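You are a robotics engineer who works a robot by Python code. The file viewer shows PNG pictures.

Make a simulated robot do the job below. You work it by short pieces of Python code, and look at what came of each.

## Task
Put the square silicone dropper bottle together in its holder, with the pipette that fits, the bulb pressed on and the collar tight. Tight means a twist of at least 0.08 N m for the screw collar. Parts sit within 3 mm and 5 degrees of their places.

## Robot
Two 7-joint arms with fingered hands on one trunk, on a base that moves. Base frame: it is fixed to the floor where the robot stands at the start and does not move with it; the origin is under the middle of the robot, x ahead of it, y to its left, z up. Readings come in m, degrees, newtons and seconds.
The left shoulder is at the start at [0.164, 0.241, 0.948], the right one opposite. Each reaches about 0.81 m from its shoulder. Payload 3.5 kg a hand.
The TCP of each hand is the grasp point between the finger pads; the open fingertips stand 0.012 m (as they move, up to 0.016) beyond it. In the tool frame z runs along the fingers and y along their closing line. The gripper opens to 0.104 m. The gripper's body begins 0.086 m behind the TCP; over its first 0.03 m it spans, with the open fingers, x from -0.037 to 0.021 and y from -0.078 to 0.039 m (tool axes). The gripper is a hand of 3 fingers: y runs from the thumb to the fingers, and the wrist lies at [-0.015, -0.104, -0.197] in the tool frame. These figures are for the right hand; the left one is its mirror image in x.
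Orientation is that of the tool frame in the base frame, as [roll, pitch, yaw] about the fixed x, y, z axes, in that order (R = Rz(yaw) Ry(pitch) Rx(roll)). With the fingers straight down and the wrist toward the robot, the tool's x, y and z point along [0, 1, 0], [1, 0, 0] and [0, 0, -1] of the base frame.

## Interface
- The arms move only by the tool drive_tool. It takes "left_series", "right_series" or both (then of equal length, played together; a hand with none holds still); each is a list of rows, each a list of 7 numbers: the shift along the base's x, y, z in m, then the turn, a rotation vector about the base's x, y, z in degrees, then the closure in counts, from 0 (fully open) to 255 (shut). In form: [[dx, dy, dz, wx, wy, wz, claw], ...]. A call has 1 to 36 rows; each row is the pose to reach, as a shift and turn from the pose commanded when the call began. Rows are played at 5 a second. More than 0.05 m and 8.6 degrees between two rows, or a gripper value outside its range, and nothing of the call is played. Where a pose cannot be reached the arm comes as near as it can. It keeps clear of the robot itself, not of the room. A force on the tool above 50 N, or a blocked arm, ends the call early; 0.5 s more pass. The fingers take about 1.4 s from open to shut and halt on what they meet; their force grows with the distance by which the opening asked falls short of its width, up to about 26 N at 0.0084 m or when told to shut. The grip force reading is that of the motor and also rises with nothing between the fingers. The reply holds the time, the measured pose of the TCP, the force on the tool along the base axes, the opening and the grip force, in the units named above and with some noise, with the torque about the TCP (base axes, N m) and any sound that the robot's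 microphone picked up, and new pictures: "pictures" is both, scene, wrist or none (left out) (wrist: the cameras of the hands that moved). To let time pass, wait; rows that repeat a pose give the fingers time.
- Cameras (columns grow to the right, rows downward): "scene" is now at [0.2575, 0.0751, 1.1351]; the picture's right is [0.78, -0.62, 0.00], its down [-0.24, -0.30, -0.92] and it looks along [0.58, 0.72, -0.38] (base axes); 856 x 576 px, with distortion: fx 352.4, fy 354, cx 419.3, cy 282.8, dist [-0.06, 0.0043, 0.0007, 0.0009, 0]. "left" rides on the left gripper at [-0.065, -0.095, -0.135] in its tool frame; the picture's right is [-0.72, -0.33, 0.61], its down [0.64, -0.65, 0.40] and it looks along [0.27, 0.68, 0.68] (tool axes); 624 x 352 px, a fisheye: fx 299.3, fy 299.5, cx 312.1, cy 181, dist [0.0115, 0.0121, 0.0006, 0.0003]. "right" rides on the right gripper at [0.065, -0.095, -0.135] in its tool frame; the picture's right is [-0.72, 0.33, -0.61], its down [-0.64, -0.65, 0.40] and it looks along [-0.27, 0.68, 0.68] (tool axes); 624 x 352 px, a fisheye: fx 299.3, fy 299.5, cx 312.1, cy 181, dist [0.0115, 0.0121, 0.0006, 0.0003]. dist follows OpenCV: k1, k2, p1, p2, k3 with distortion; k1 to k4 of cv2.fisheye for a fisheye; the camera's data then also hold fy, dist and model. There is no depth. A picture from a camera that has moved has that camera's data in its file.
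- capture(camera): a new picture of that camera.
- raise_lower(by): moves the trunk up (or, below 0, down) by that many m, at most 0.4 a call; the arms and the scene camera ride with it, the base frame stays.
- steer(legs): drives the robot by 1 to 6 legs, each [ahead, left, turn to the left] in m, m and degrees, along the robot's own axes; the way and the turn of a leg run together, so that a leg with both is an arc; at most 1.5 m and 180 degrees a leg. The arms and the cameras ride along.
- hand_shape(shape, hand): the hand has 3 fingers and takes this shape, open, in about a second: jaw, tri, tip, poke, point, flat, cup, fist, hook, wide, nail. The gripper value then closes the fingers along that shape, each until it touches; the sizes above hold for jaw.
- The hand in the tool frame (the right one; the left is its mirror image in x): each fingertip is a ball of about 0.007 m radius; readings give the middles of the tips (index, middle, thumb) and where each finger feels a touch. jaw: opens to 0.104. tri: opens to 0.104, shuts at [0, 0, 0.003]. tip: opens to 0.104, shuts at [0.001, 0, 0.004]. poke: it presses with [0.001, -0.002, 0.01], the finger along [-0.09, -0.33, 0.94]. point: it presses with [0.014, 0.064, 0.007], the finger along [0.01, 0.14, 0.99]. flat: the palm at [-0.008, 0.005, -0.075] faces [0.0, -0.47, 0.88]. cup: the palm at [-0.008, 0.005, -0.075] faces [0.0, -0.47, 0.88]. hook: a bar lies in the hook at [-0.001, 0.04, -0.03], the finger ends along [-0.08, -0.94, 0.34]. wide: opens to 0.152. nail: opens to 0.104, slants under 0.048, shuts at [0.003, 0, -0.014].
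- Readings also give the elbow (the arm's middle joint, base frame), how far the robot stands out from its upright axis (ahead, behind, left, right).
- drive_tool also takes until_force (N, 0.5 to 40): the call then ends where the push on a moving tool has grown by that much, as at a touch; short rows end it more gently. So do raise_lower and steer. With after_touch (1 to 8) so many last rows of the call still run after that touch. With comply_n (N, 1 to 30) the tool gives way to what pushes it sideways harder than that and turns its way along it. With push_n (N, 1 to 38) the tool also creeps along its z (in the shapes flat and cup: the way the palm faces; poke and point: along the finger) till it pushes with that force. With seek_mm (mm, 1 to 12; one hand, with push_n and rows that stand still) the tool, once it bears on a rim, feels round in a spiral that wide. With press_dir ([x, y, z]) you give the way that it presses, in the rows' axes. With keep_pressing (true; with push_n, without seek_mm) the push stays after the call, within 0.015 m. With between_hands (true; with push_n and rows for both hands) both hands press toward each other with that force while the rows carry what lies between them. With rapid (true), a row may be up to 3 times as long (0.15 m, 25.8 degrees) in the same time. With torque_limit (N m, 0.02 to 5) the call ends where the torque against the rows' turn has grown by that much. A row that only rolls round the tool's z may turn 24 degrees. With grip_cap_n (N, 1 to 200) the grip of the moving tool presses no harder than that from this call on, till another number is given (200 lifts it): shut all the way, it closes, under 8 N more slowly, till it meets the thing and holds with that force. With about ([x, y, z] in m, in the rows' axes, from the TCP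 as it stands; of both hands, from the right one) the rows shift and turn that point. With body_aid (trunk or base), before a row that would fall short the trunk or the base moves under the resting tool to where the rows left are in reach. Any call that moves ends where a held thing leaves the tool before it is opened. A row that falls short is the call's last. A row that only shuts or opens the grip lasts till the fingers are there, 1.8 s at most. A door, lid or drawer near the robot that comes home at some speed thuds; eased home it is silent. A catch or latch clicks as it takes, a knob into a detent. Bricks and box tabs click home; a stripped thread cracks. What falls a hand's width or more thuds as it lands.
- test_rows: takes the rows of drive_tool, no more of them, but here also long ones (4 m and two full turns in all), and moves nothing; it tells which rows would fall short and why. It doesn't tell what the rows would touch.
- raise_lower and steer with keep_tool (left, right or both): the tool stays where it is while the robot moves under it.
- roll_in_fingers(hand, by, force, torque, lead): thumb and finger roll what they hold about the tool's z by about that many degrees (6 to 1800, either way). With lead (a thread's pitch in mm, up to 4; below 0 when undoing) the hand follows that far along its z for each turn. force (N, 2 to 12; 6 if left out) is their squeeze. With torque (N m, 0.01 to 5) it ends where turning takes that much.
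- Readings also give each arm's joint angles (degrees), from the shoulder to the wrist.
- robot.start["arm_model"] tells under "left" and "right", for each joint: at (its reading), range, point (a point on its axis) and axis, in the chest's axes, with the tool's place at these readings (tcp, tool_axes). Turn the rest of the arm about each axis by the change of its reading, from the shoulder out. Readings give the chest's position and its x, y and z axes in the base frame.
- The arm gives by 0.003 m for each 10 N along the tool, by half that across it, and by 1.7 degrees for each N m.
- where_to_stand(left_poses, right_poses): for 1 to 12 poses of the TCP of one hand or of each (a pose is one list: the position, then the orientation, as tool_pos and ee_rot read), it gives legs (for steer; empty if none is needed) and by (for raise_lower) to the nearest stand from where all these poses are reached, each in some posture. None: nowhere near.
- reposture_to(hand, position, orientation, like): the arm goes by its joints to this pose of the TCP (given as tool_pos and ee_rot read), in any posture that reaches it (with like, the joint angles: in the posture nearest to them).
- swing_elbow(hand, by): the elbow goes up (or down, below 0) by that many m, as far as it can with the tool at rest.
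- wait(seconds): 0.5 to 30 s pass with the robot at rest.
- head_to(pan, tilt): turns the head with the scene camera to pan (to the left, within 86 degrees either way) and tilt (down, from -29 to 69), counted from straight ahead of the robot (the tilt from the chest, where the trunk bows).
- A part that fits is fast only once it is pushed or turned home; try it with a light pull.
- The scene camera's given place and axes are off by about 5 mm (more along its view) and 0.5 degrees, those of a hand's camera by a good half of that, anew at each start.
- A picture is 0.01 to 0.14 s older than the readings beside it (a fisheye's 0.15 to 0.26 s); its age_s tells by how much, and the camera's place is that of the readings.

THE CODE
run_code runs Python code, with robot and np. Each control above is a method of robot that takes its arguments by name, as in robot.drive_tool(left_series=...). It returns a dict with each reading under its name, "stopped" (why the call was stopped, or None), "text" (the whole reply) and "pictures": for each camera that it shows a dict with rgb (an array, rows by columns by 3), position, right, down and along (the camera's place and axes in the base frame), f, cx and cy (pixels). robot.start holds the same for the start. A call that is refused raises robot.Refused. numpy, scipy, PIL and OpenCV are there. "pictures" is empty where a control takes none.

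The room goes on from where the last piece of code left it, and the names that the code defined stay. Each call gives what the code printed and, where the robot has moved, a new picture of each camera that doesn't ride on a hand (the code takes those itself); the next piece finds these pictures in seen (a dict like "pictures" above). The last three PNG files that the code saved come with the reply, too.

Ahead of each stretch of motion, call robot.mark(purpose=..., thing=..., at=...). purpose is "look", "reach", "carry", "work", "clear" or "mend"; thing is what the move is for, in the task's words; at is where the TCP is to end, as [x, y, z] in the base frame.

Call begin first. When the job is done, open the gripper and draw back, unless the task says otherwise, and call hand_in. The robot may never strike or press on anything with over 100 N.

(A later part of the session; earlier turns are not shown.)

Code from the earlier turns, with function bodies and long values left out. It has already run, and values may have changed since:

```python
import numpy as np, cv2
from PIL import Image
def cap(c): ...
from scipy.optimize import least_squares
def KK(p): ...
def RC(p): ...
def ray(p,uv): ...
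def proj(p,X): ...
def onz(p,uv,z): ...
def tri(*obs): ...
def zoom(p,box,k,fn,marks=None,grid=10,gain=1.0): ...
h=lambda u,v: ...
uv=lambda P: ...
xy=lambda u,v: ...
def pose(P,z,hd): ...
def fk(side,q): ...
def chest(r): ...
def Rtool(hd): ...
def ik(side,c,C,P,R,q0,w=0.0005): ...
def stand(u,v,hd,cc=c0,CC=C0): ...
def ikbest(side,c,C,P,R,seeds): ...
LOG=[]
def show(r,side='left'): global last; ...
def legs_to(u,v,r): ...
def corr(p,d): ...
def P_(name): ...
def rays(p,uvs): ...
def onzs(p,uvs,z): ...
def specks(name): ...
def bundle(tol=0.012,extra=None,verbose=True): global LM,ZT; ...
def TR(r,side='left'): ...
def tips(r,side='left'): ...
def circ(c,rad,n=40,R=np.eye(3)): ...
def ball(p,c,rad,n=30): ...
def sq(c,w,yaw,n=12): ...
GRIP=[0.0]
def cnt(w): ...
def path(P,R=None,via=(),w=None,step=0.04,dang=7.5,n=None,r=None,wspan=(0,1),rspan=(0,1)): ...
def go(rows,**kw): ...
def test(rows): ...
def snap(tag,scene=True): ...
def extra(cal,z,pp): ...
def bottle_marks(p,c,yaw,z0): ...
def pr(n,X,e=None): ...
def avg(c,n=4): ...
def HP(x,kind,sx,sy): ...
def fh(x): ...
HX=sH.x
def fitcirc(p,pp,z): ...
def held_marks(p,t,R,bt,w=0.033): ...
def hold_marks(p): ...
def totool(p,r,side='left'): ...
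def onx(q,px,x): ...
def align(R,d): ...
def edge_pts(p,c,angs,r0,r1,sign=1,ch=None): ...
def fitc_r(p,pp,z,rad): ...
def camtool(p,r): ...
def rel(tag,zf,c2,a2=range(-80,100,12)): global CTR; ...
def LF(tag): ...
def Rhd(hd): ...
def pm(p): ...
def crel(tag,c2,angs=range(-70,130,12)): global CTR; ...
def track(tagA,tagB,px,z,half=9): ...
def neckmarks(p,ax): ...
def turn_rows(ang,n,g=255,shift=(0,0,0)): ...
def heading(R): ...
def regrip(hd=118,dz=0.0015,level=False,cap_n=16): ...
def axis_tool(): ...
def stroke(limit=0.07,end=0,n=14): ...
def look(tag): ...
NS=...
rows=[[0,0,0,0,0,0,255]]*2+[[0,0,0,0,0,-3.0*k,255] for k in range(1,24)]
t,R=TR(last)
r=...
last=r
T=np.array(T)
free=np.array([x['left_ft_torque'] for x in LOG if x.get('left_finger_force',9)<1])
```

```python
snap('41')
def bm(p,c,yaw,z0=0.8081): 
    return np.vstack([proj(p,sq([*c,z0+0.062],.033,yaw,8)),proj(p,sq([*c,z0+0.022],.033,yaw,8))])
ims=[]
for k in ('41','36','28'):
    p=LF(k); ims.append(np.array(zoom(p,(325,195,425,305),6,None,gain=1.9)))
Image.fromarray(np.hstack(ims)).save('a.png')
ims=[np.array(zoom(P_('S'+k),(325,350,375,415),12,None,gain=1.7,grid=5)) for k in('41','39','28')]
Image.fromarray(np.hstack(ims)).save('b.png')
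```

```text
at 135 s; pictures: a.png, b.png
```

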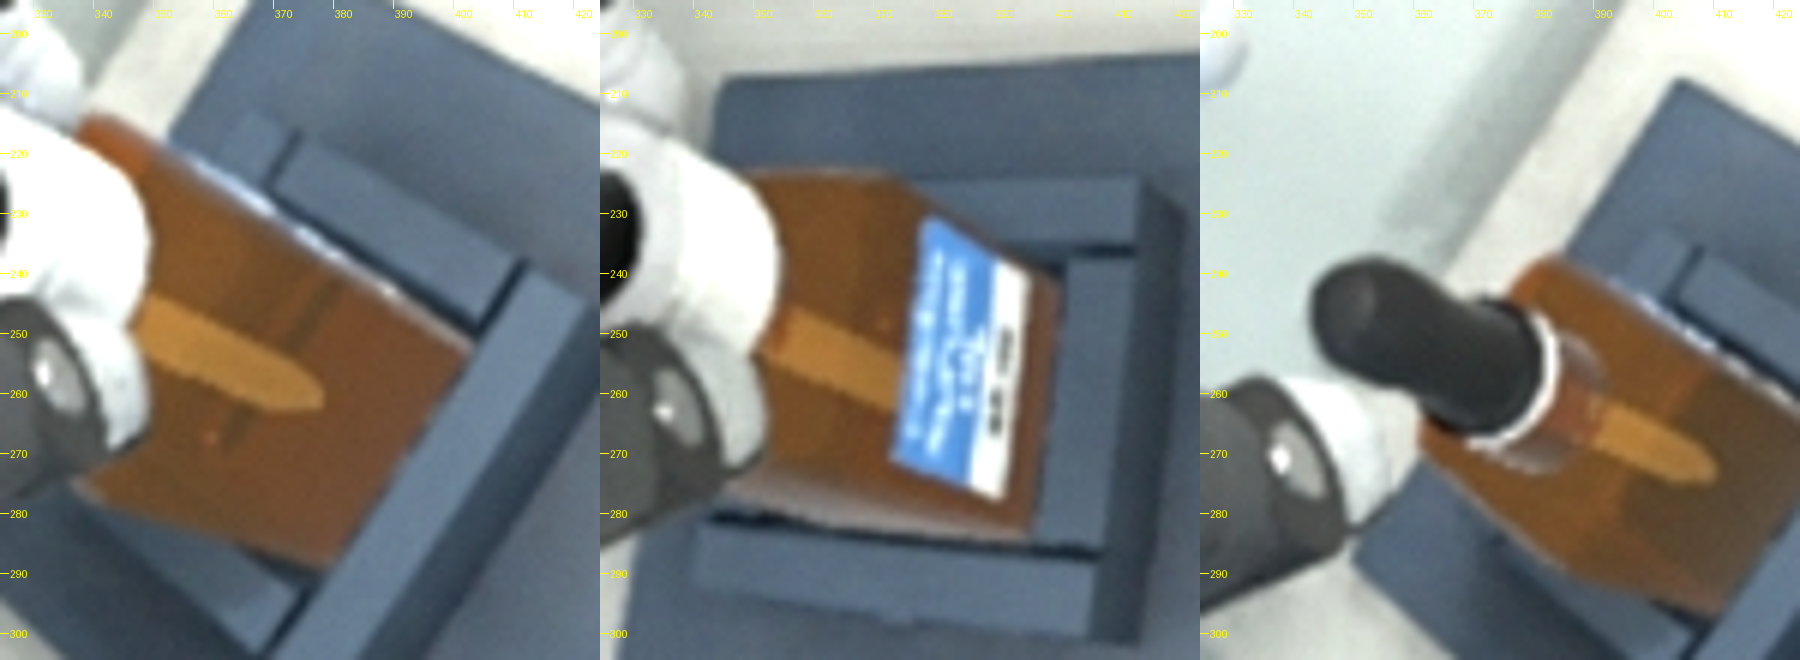

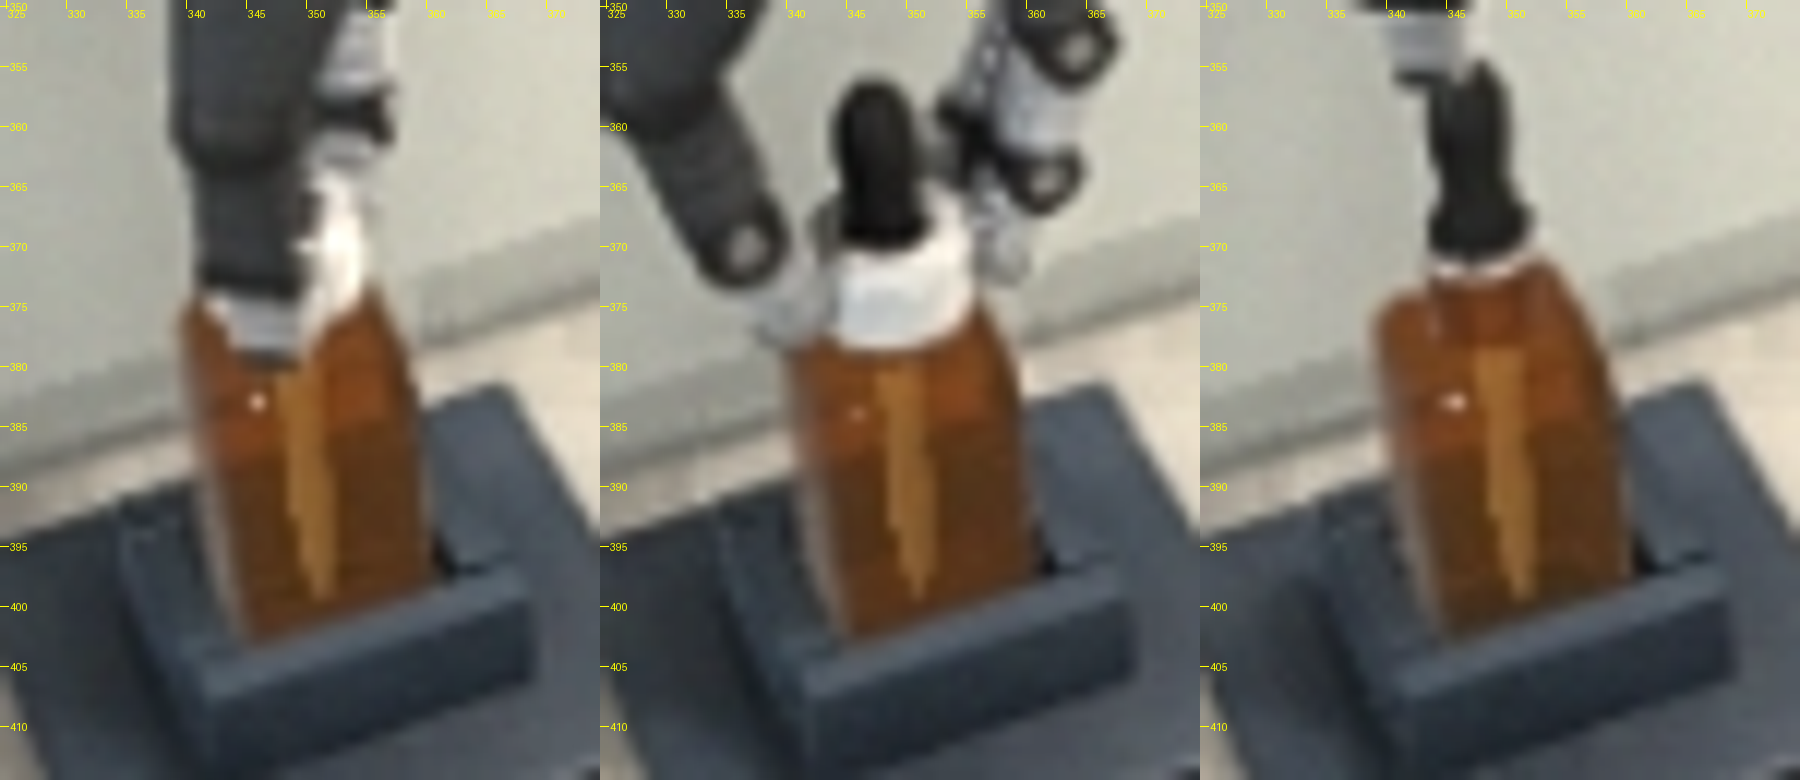

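```python
t,R=TR(last); Pe=np.array([0.515,0.655,0.99])
robot.mark(purpose='clear',thing='collar',at=Pe.tolist())
g=cnt(0.048); GRIP[0]=g
up=t+[0,0,0.085]
rows=[[0,0,0,0,0,0,g]]+path(Pe,Rtool(48),via=[up,up,up+[0,0,0.01]],n=10,w=0.07,wspan=(0.45,1),rspan=(0.45,1))
print(np.array(rows)[:,:3]+t); test(rows)
go(rows,grip_cap_n=200); r=robot.wait(seconds=0.5); last=r
snap('42'); l=LF('42'); s=P_('S42')
c=proj(l,[0.608,0.737,0.87]); zoom(l,(c[0]-70,c[1]-55,c[0]+70,c[1]+55),9,'a.png',gain=1.5)
zoom(s,(315,345,390,432),12,'b.png',gain=1.6,grid=5)
```

```text
[[0.6092 0.7349 0.8944]
 [0.6092 0.7349 0.9066]
 [0.6092 0.7349 0.9242]
 [0.609  0.7348 0.9457]
 [0.6069 0.733  0.9697]
 [0.5919 0.7202 0.984 ]
 [0.5726 0.7039 0.9875]
 [0.5541 0.6882 0.9889]
 [0.5377 0.6743 0.9896]
 [0.5243 0.6629 0.9899]
 [0.515  0.655  0.99  ]]
11 rows: every row is in reach
stopped None | clock 138.8 | tool_pos [0.5156, 0.6546, 0.9877] | ee_rot [-179.8, 0.4, 137.6] | force [-0.2, 0.0, -0.4] | ft_torque [-0.01, -0.02, 0.0] | gripper_width 0.0715 | finger_force 0.1 | joint angles [41.1, 133.9, -55.2, 128.4, 69.8, -39.7, 77.7] | elbow [0.1901, 0.5583, 1.3228]
at 139 s; pictures: scene, a.png, b.png
```

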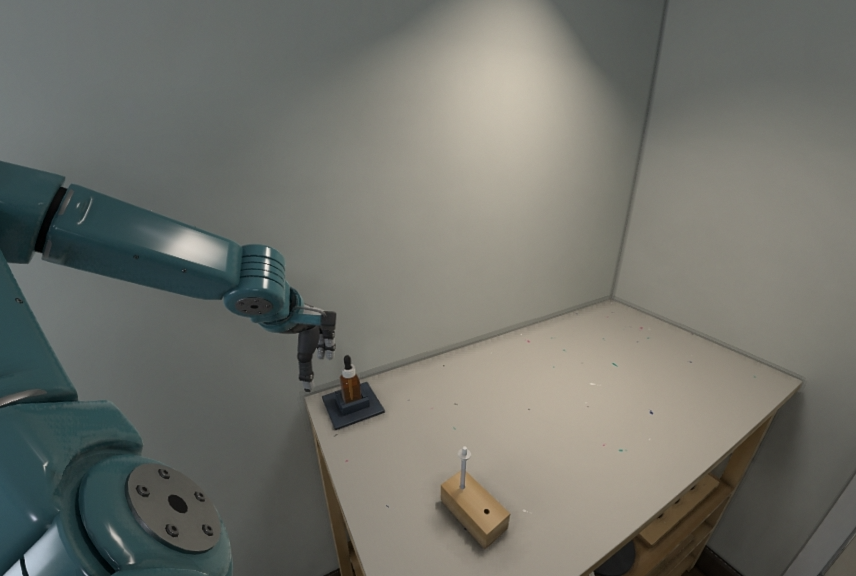

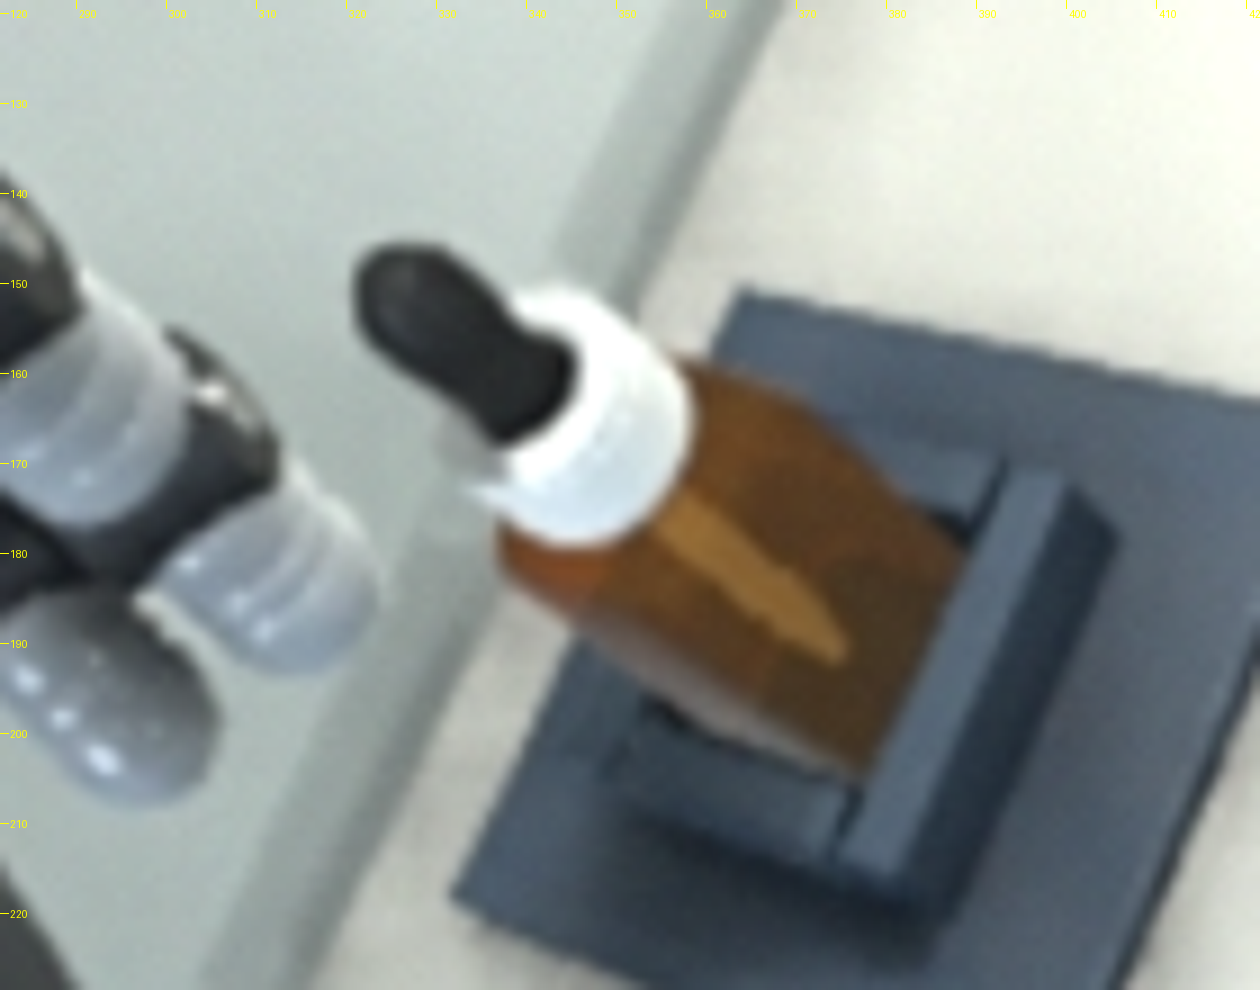

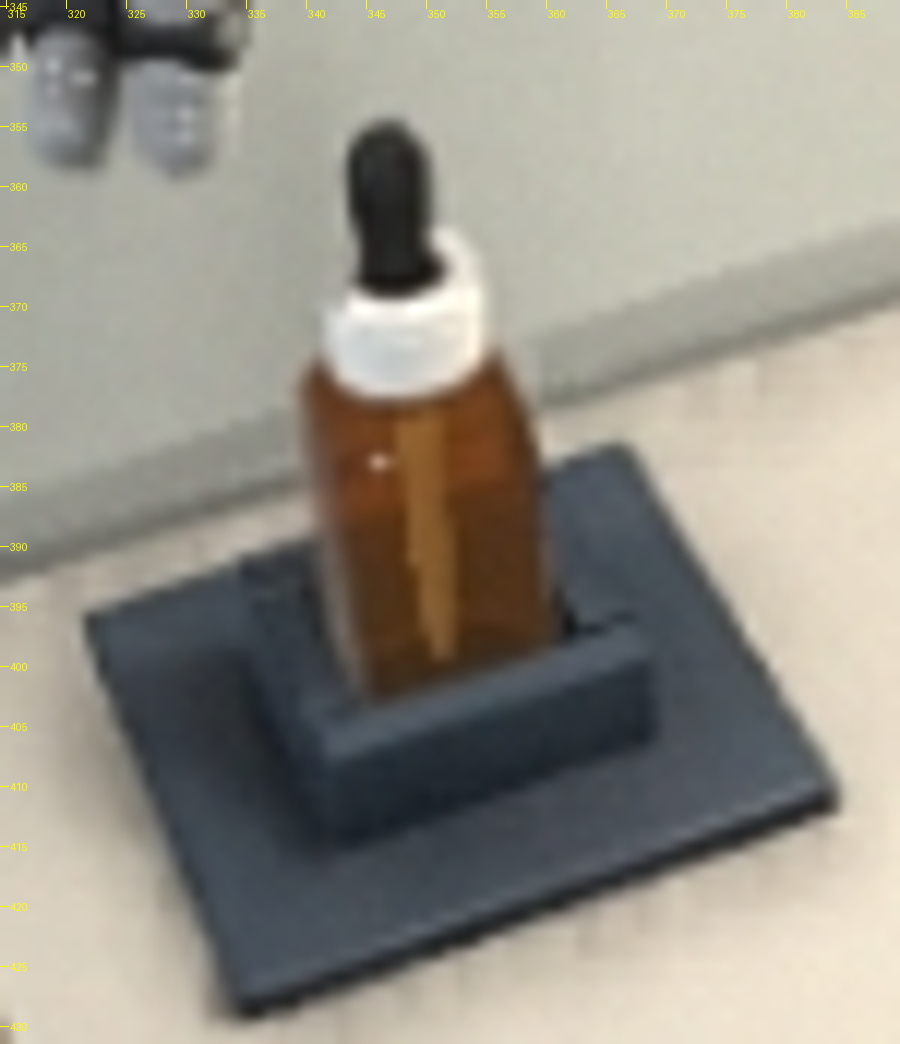

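```python
bundle(0.008,extra,verbose=False); l=P_('L42'); s=P_('S42')
# tie the hand picture to the holder's plate, then measure
obs=[((1,1),(363.8,150.3)),((-1,1),(331.2,218))]
def fp(d): return np.concatenate([proj(corr(l,np.r_[d,0,0,0]),HP(HX,'pt',*k))-np.array(px) for k,px in obs]+[d/0.002])
d=least_squares(fp,np.zeros(3)).x; l=corr(l,np.r_[d,0,0,0]); print('tie',d)
print('collar hole',tri((l,(339.3,161.6)),(s,(347.7,366.9))))
print('dome',tri((l,(327.5,151.8)),(s,(346.7,357.8))))
print('tube tip',tri((l,(375,191.6)),(s,(351.4,399.5))))
print('holder centre',HX[:3])
ims=[np.array(zoom(l,(325,140,410,225),10,None,gain=1.8,marks=bm(l,HX[:2],HX[2]+dy))) for dy in (0,-5)]
Image.fromarray(np.hstack(ims)).save('a.png')
a_=np.array(zoom(P_('S7'),(430,435,520,555),7,None)); b_=np.array(zoom(s,(430,435,520,555),7,None)); Image.fromarray(np.hstack([a_,b_])).save('b.png')
```

```text
tie [-0.      0.0007  0.    ]
collar hole (array([0.6073, 0.7355, 0.9026]), [[0.1, -0.4], [-0.2, 0.1]])
dome (array([0.6067, 0.7341, 0.926 ]), [[0.1, -0.4], [-0.2, 0.1]])
tube tip (array([0.6081, 0.7378, 0.8149]), [[0.2, -0.5], [-0.3, 0.1]])
holder centre [  0.6082   0.7368 -11.0641]
at 139 s; pictures: a.png, b.png
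```

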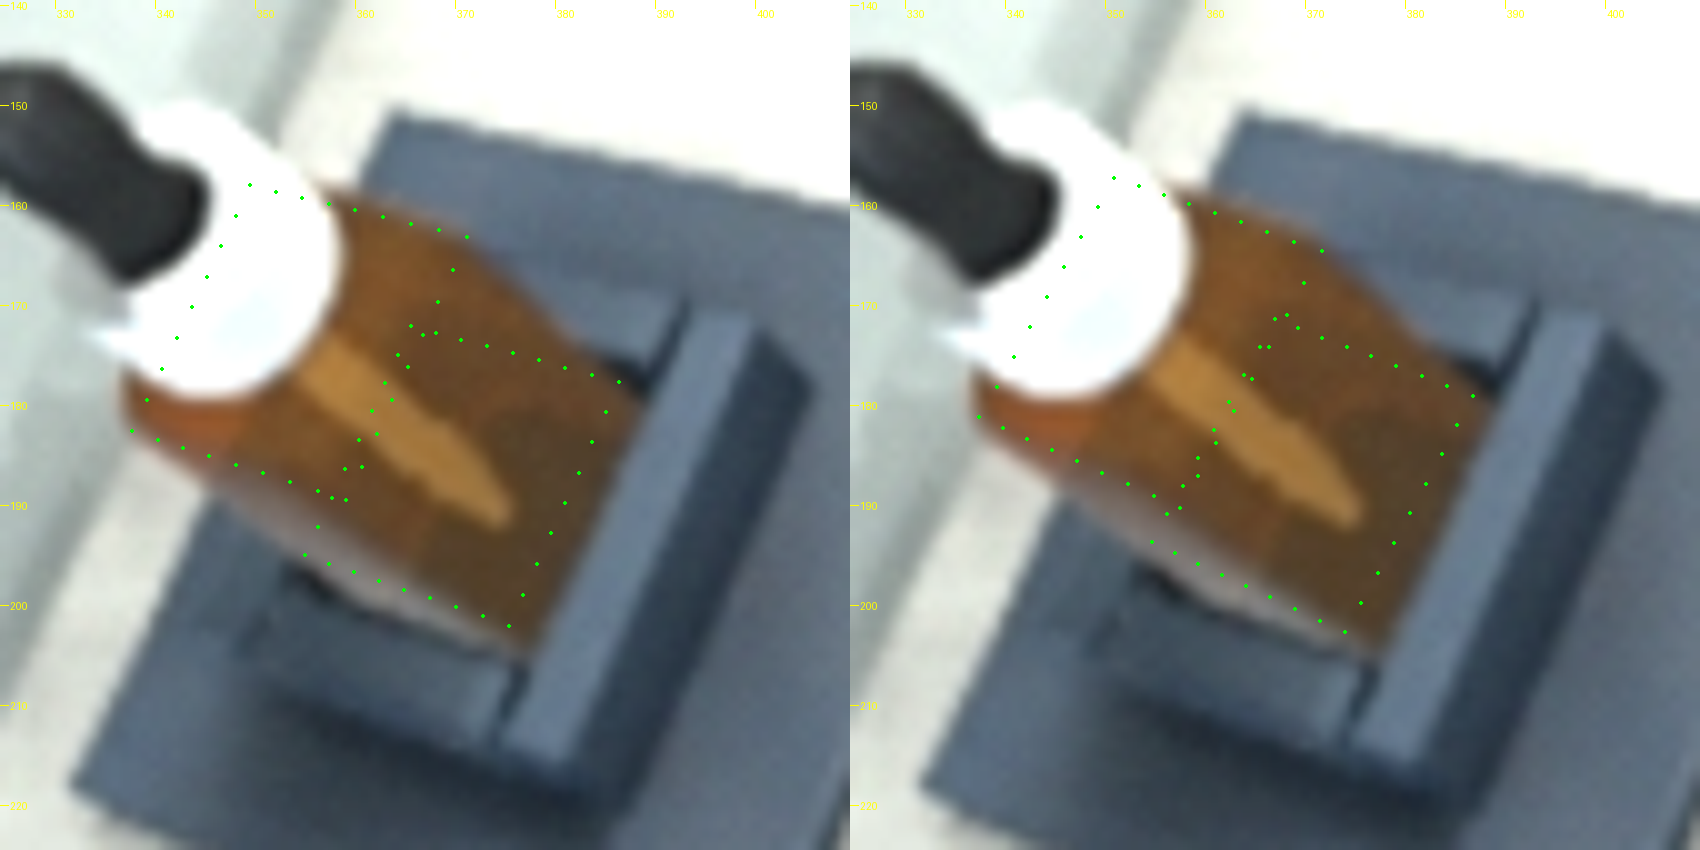

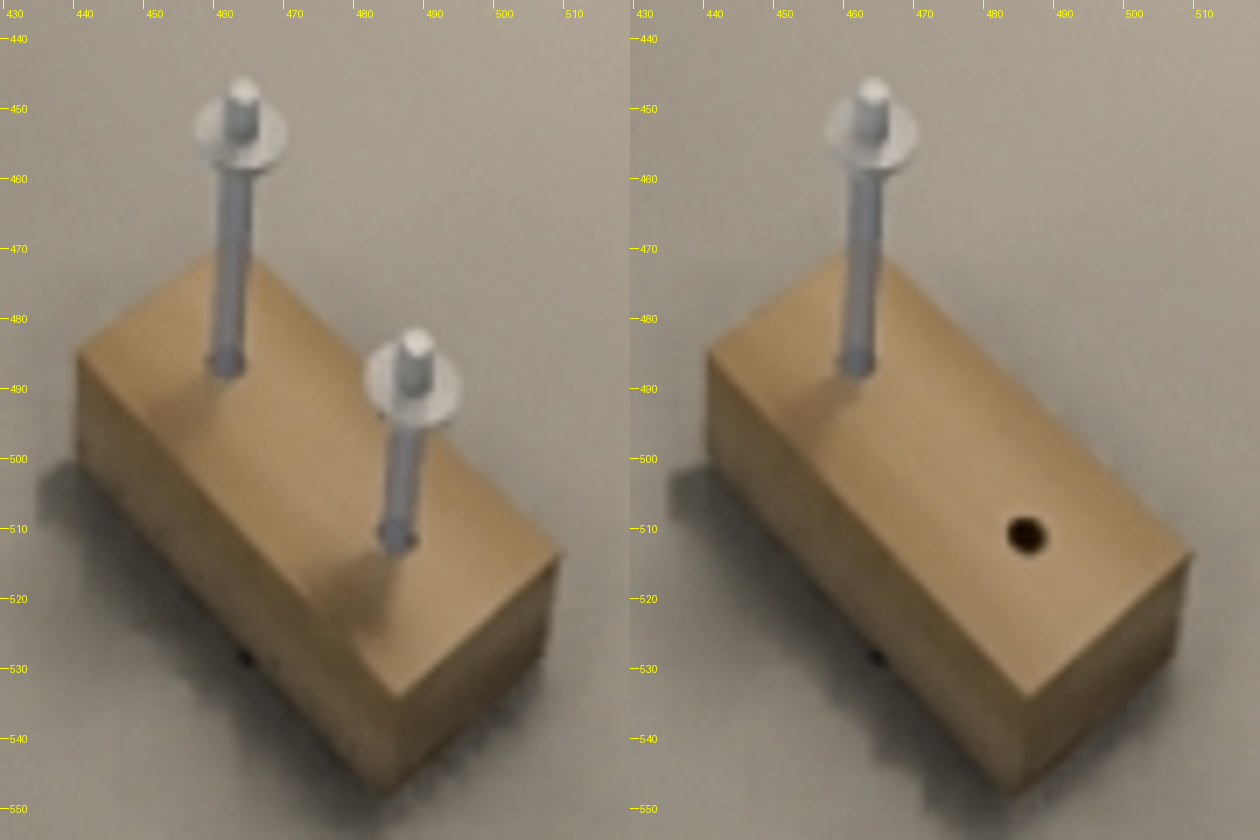

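Request:
hand_in()

```text
Handed in.
```

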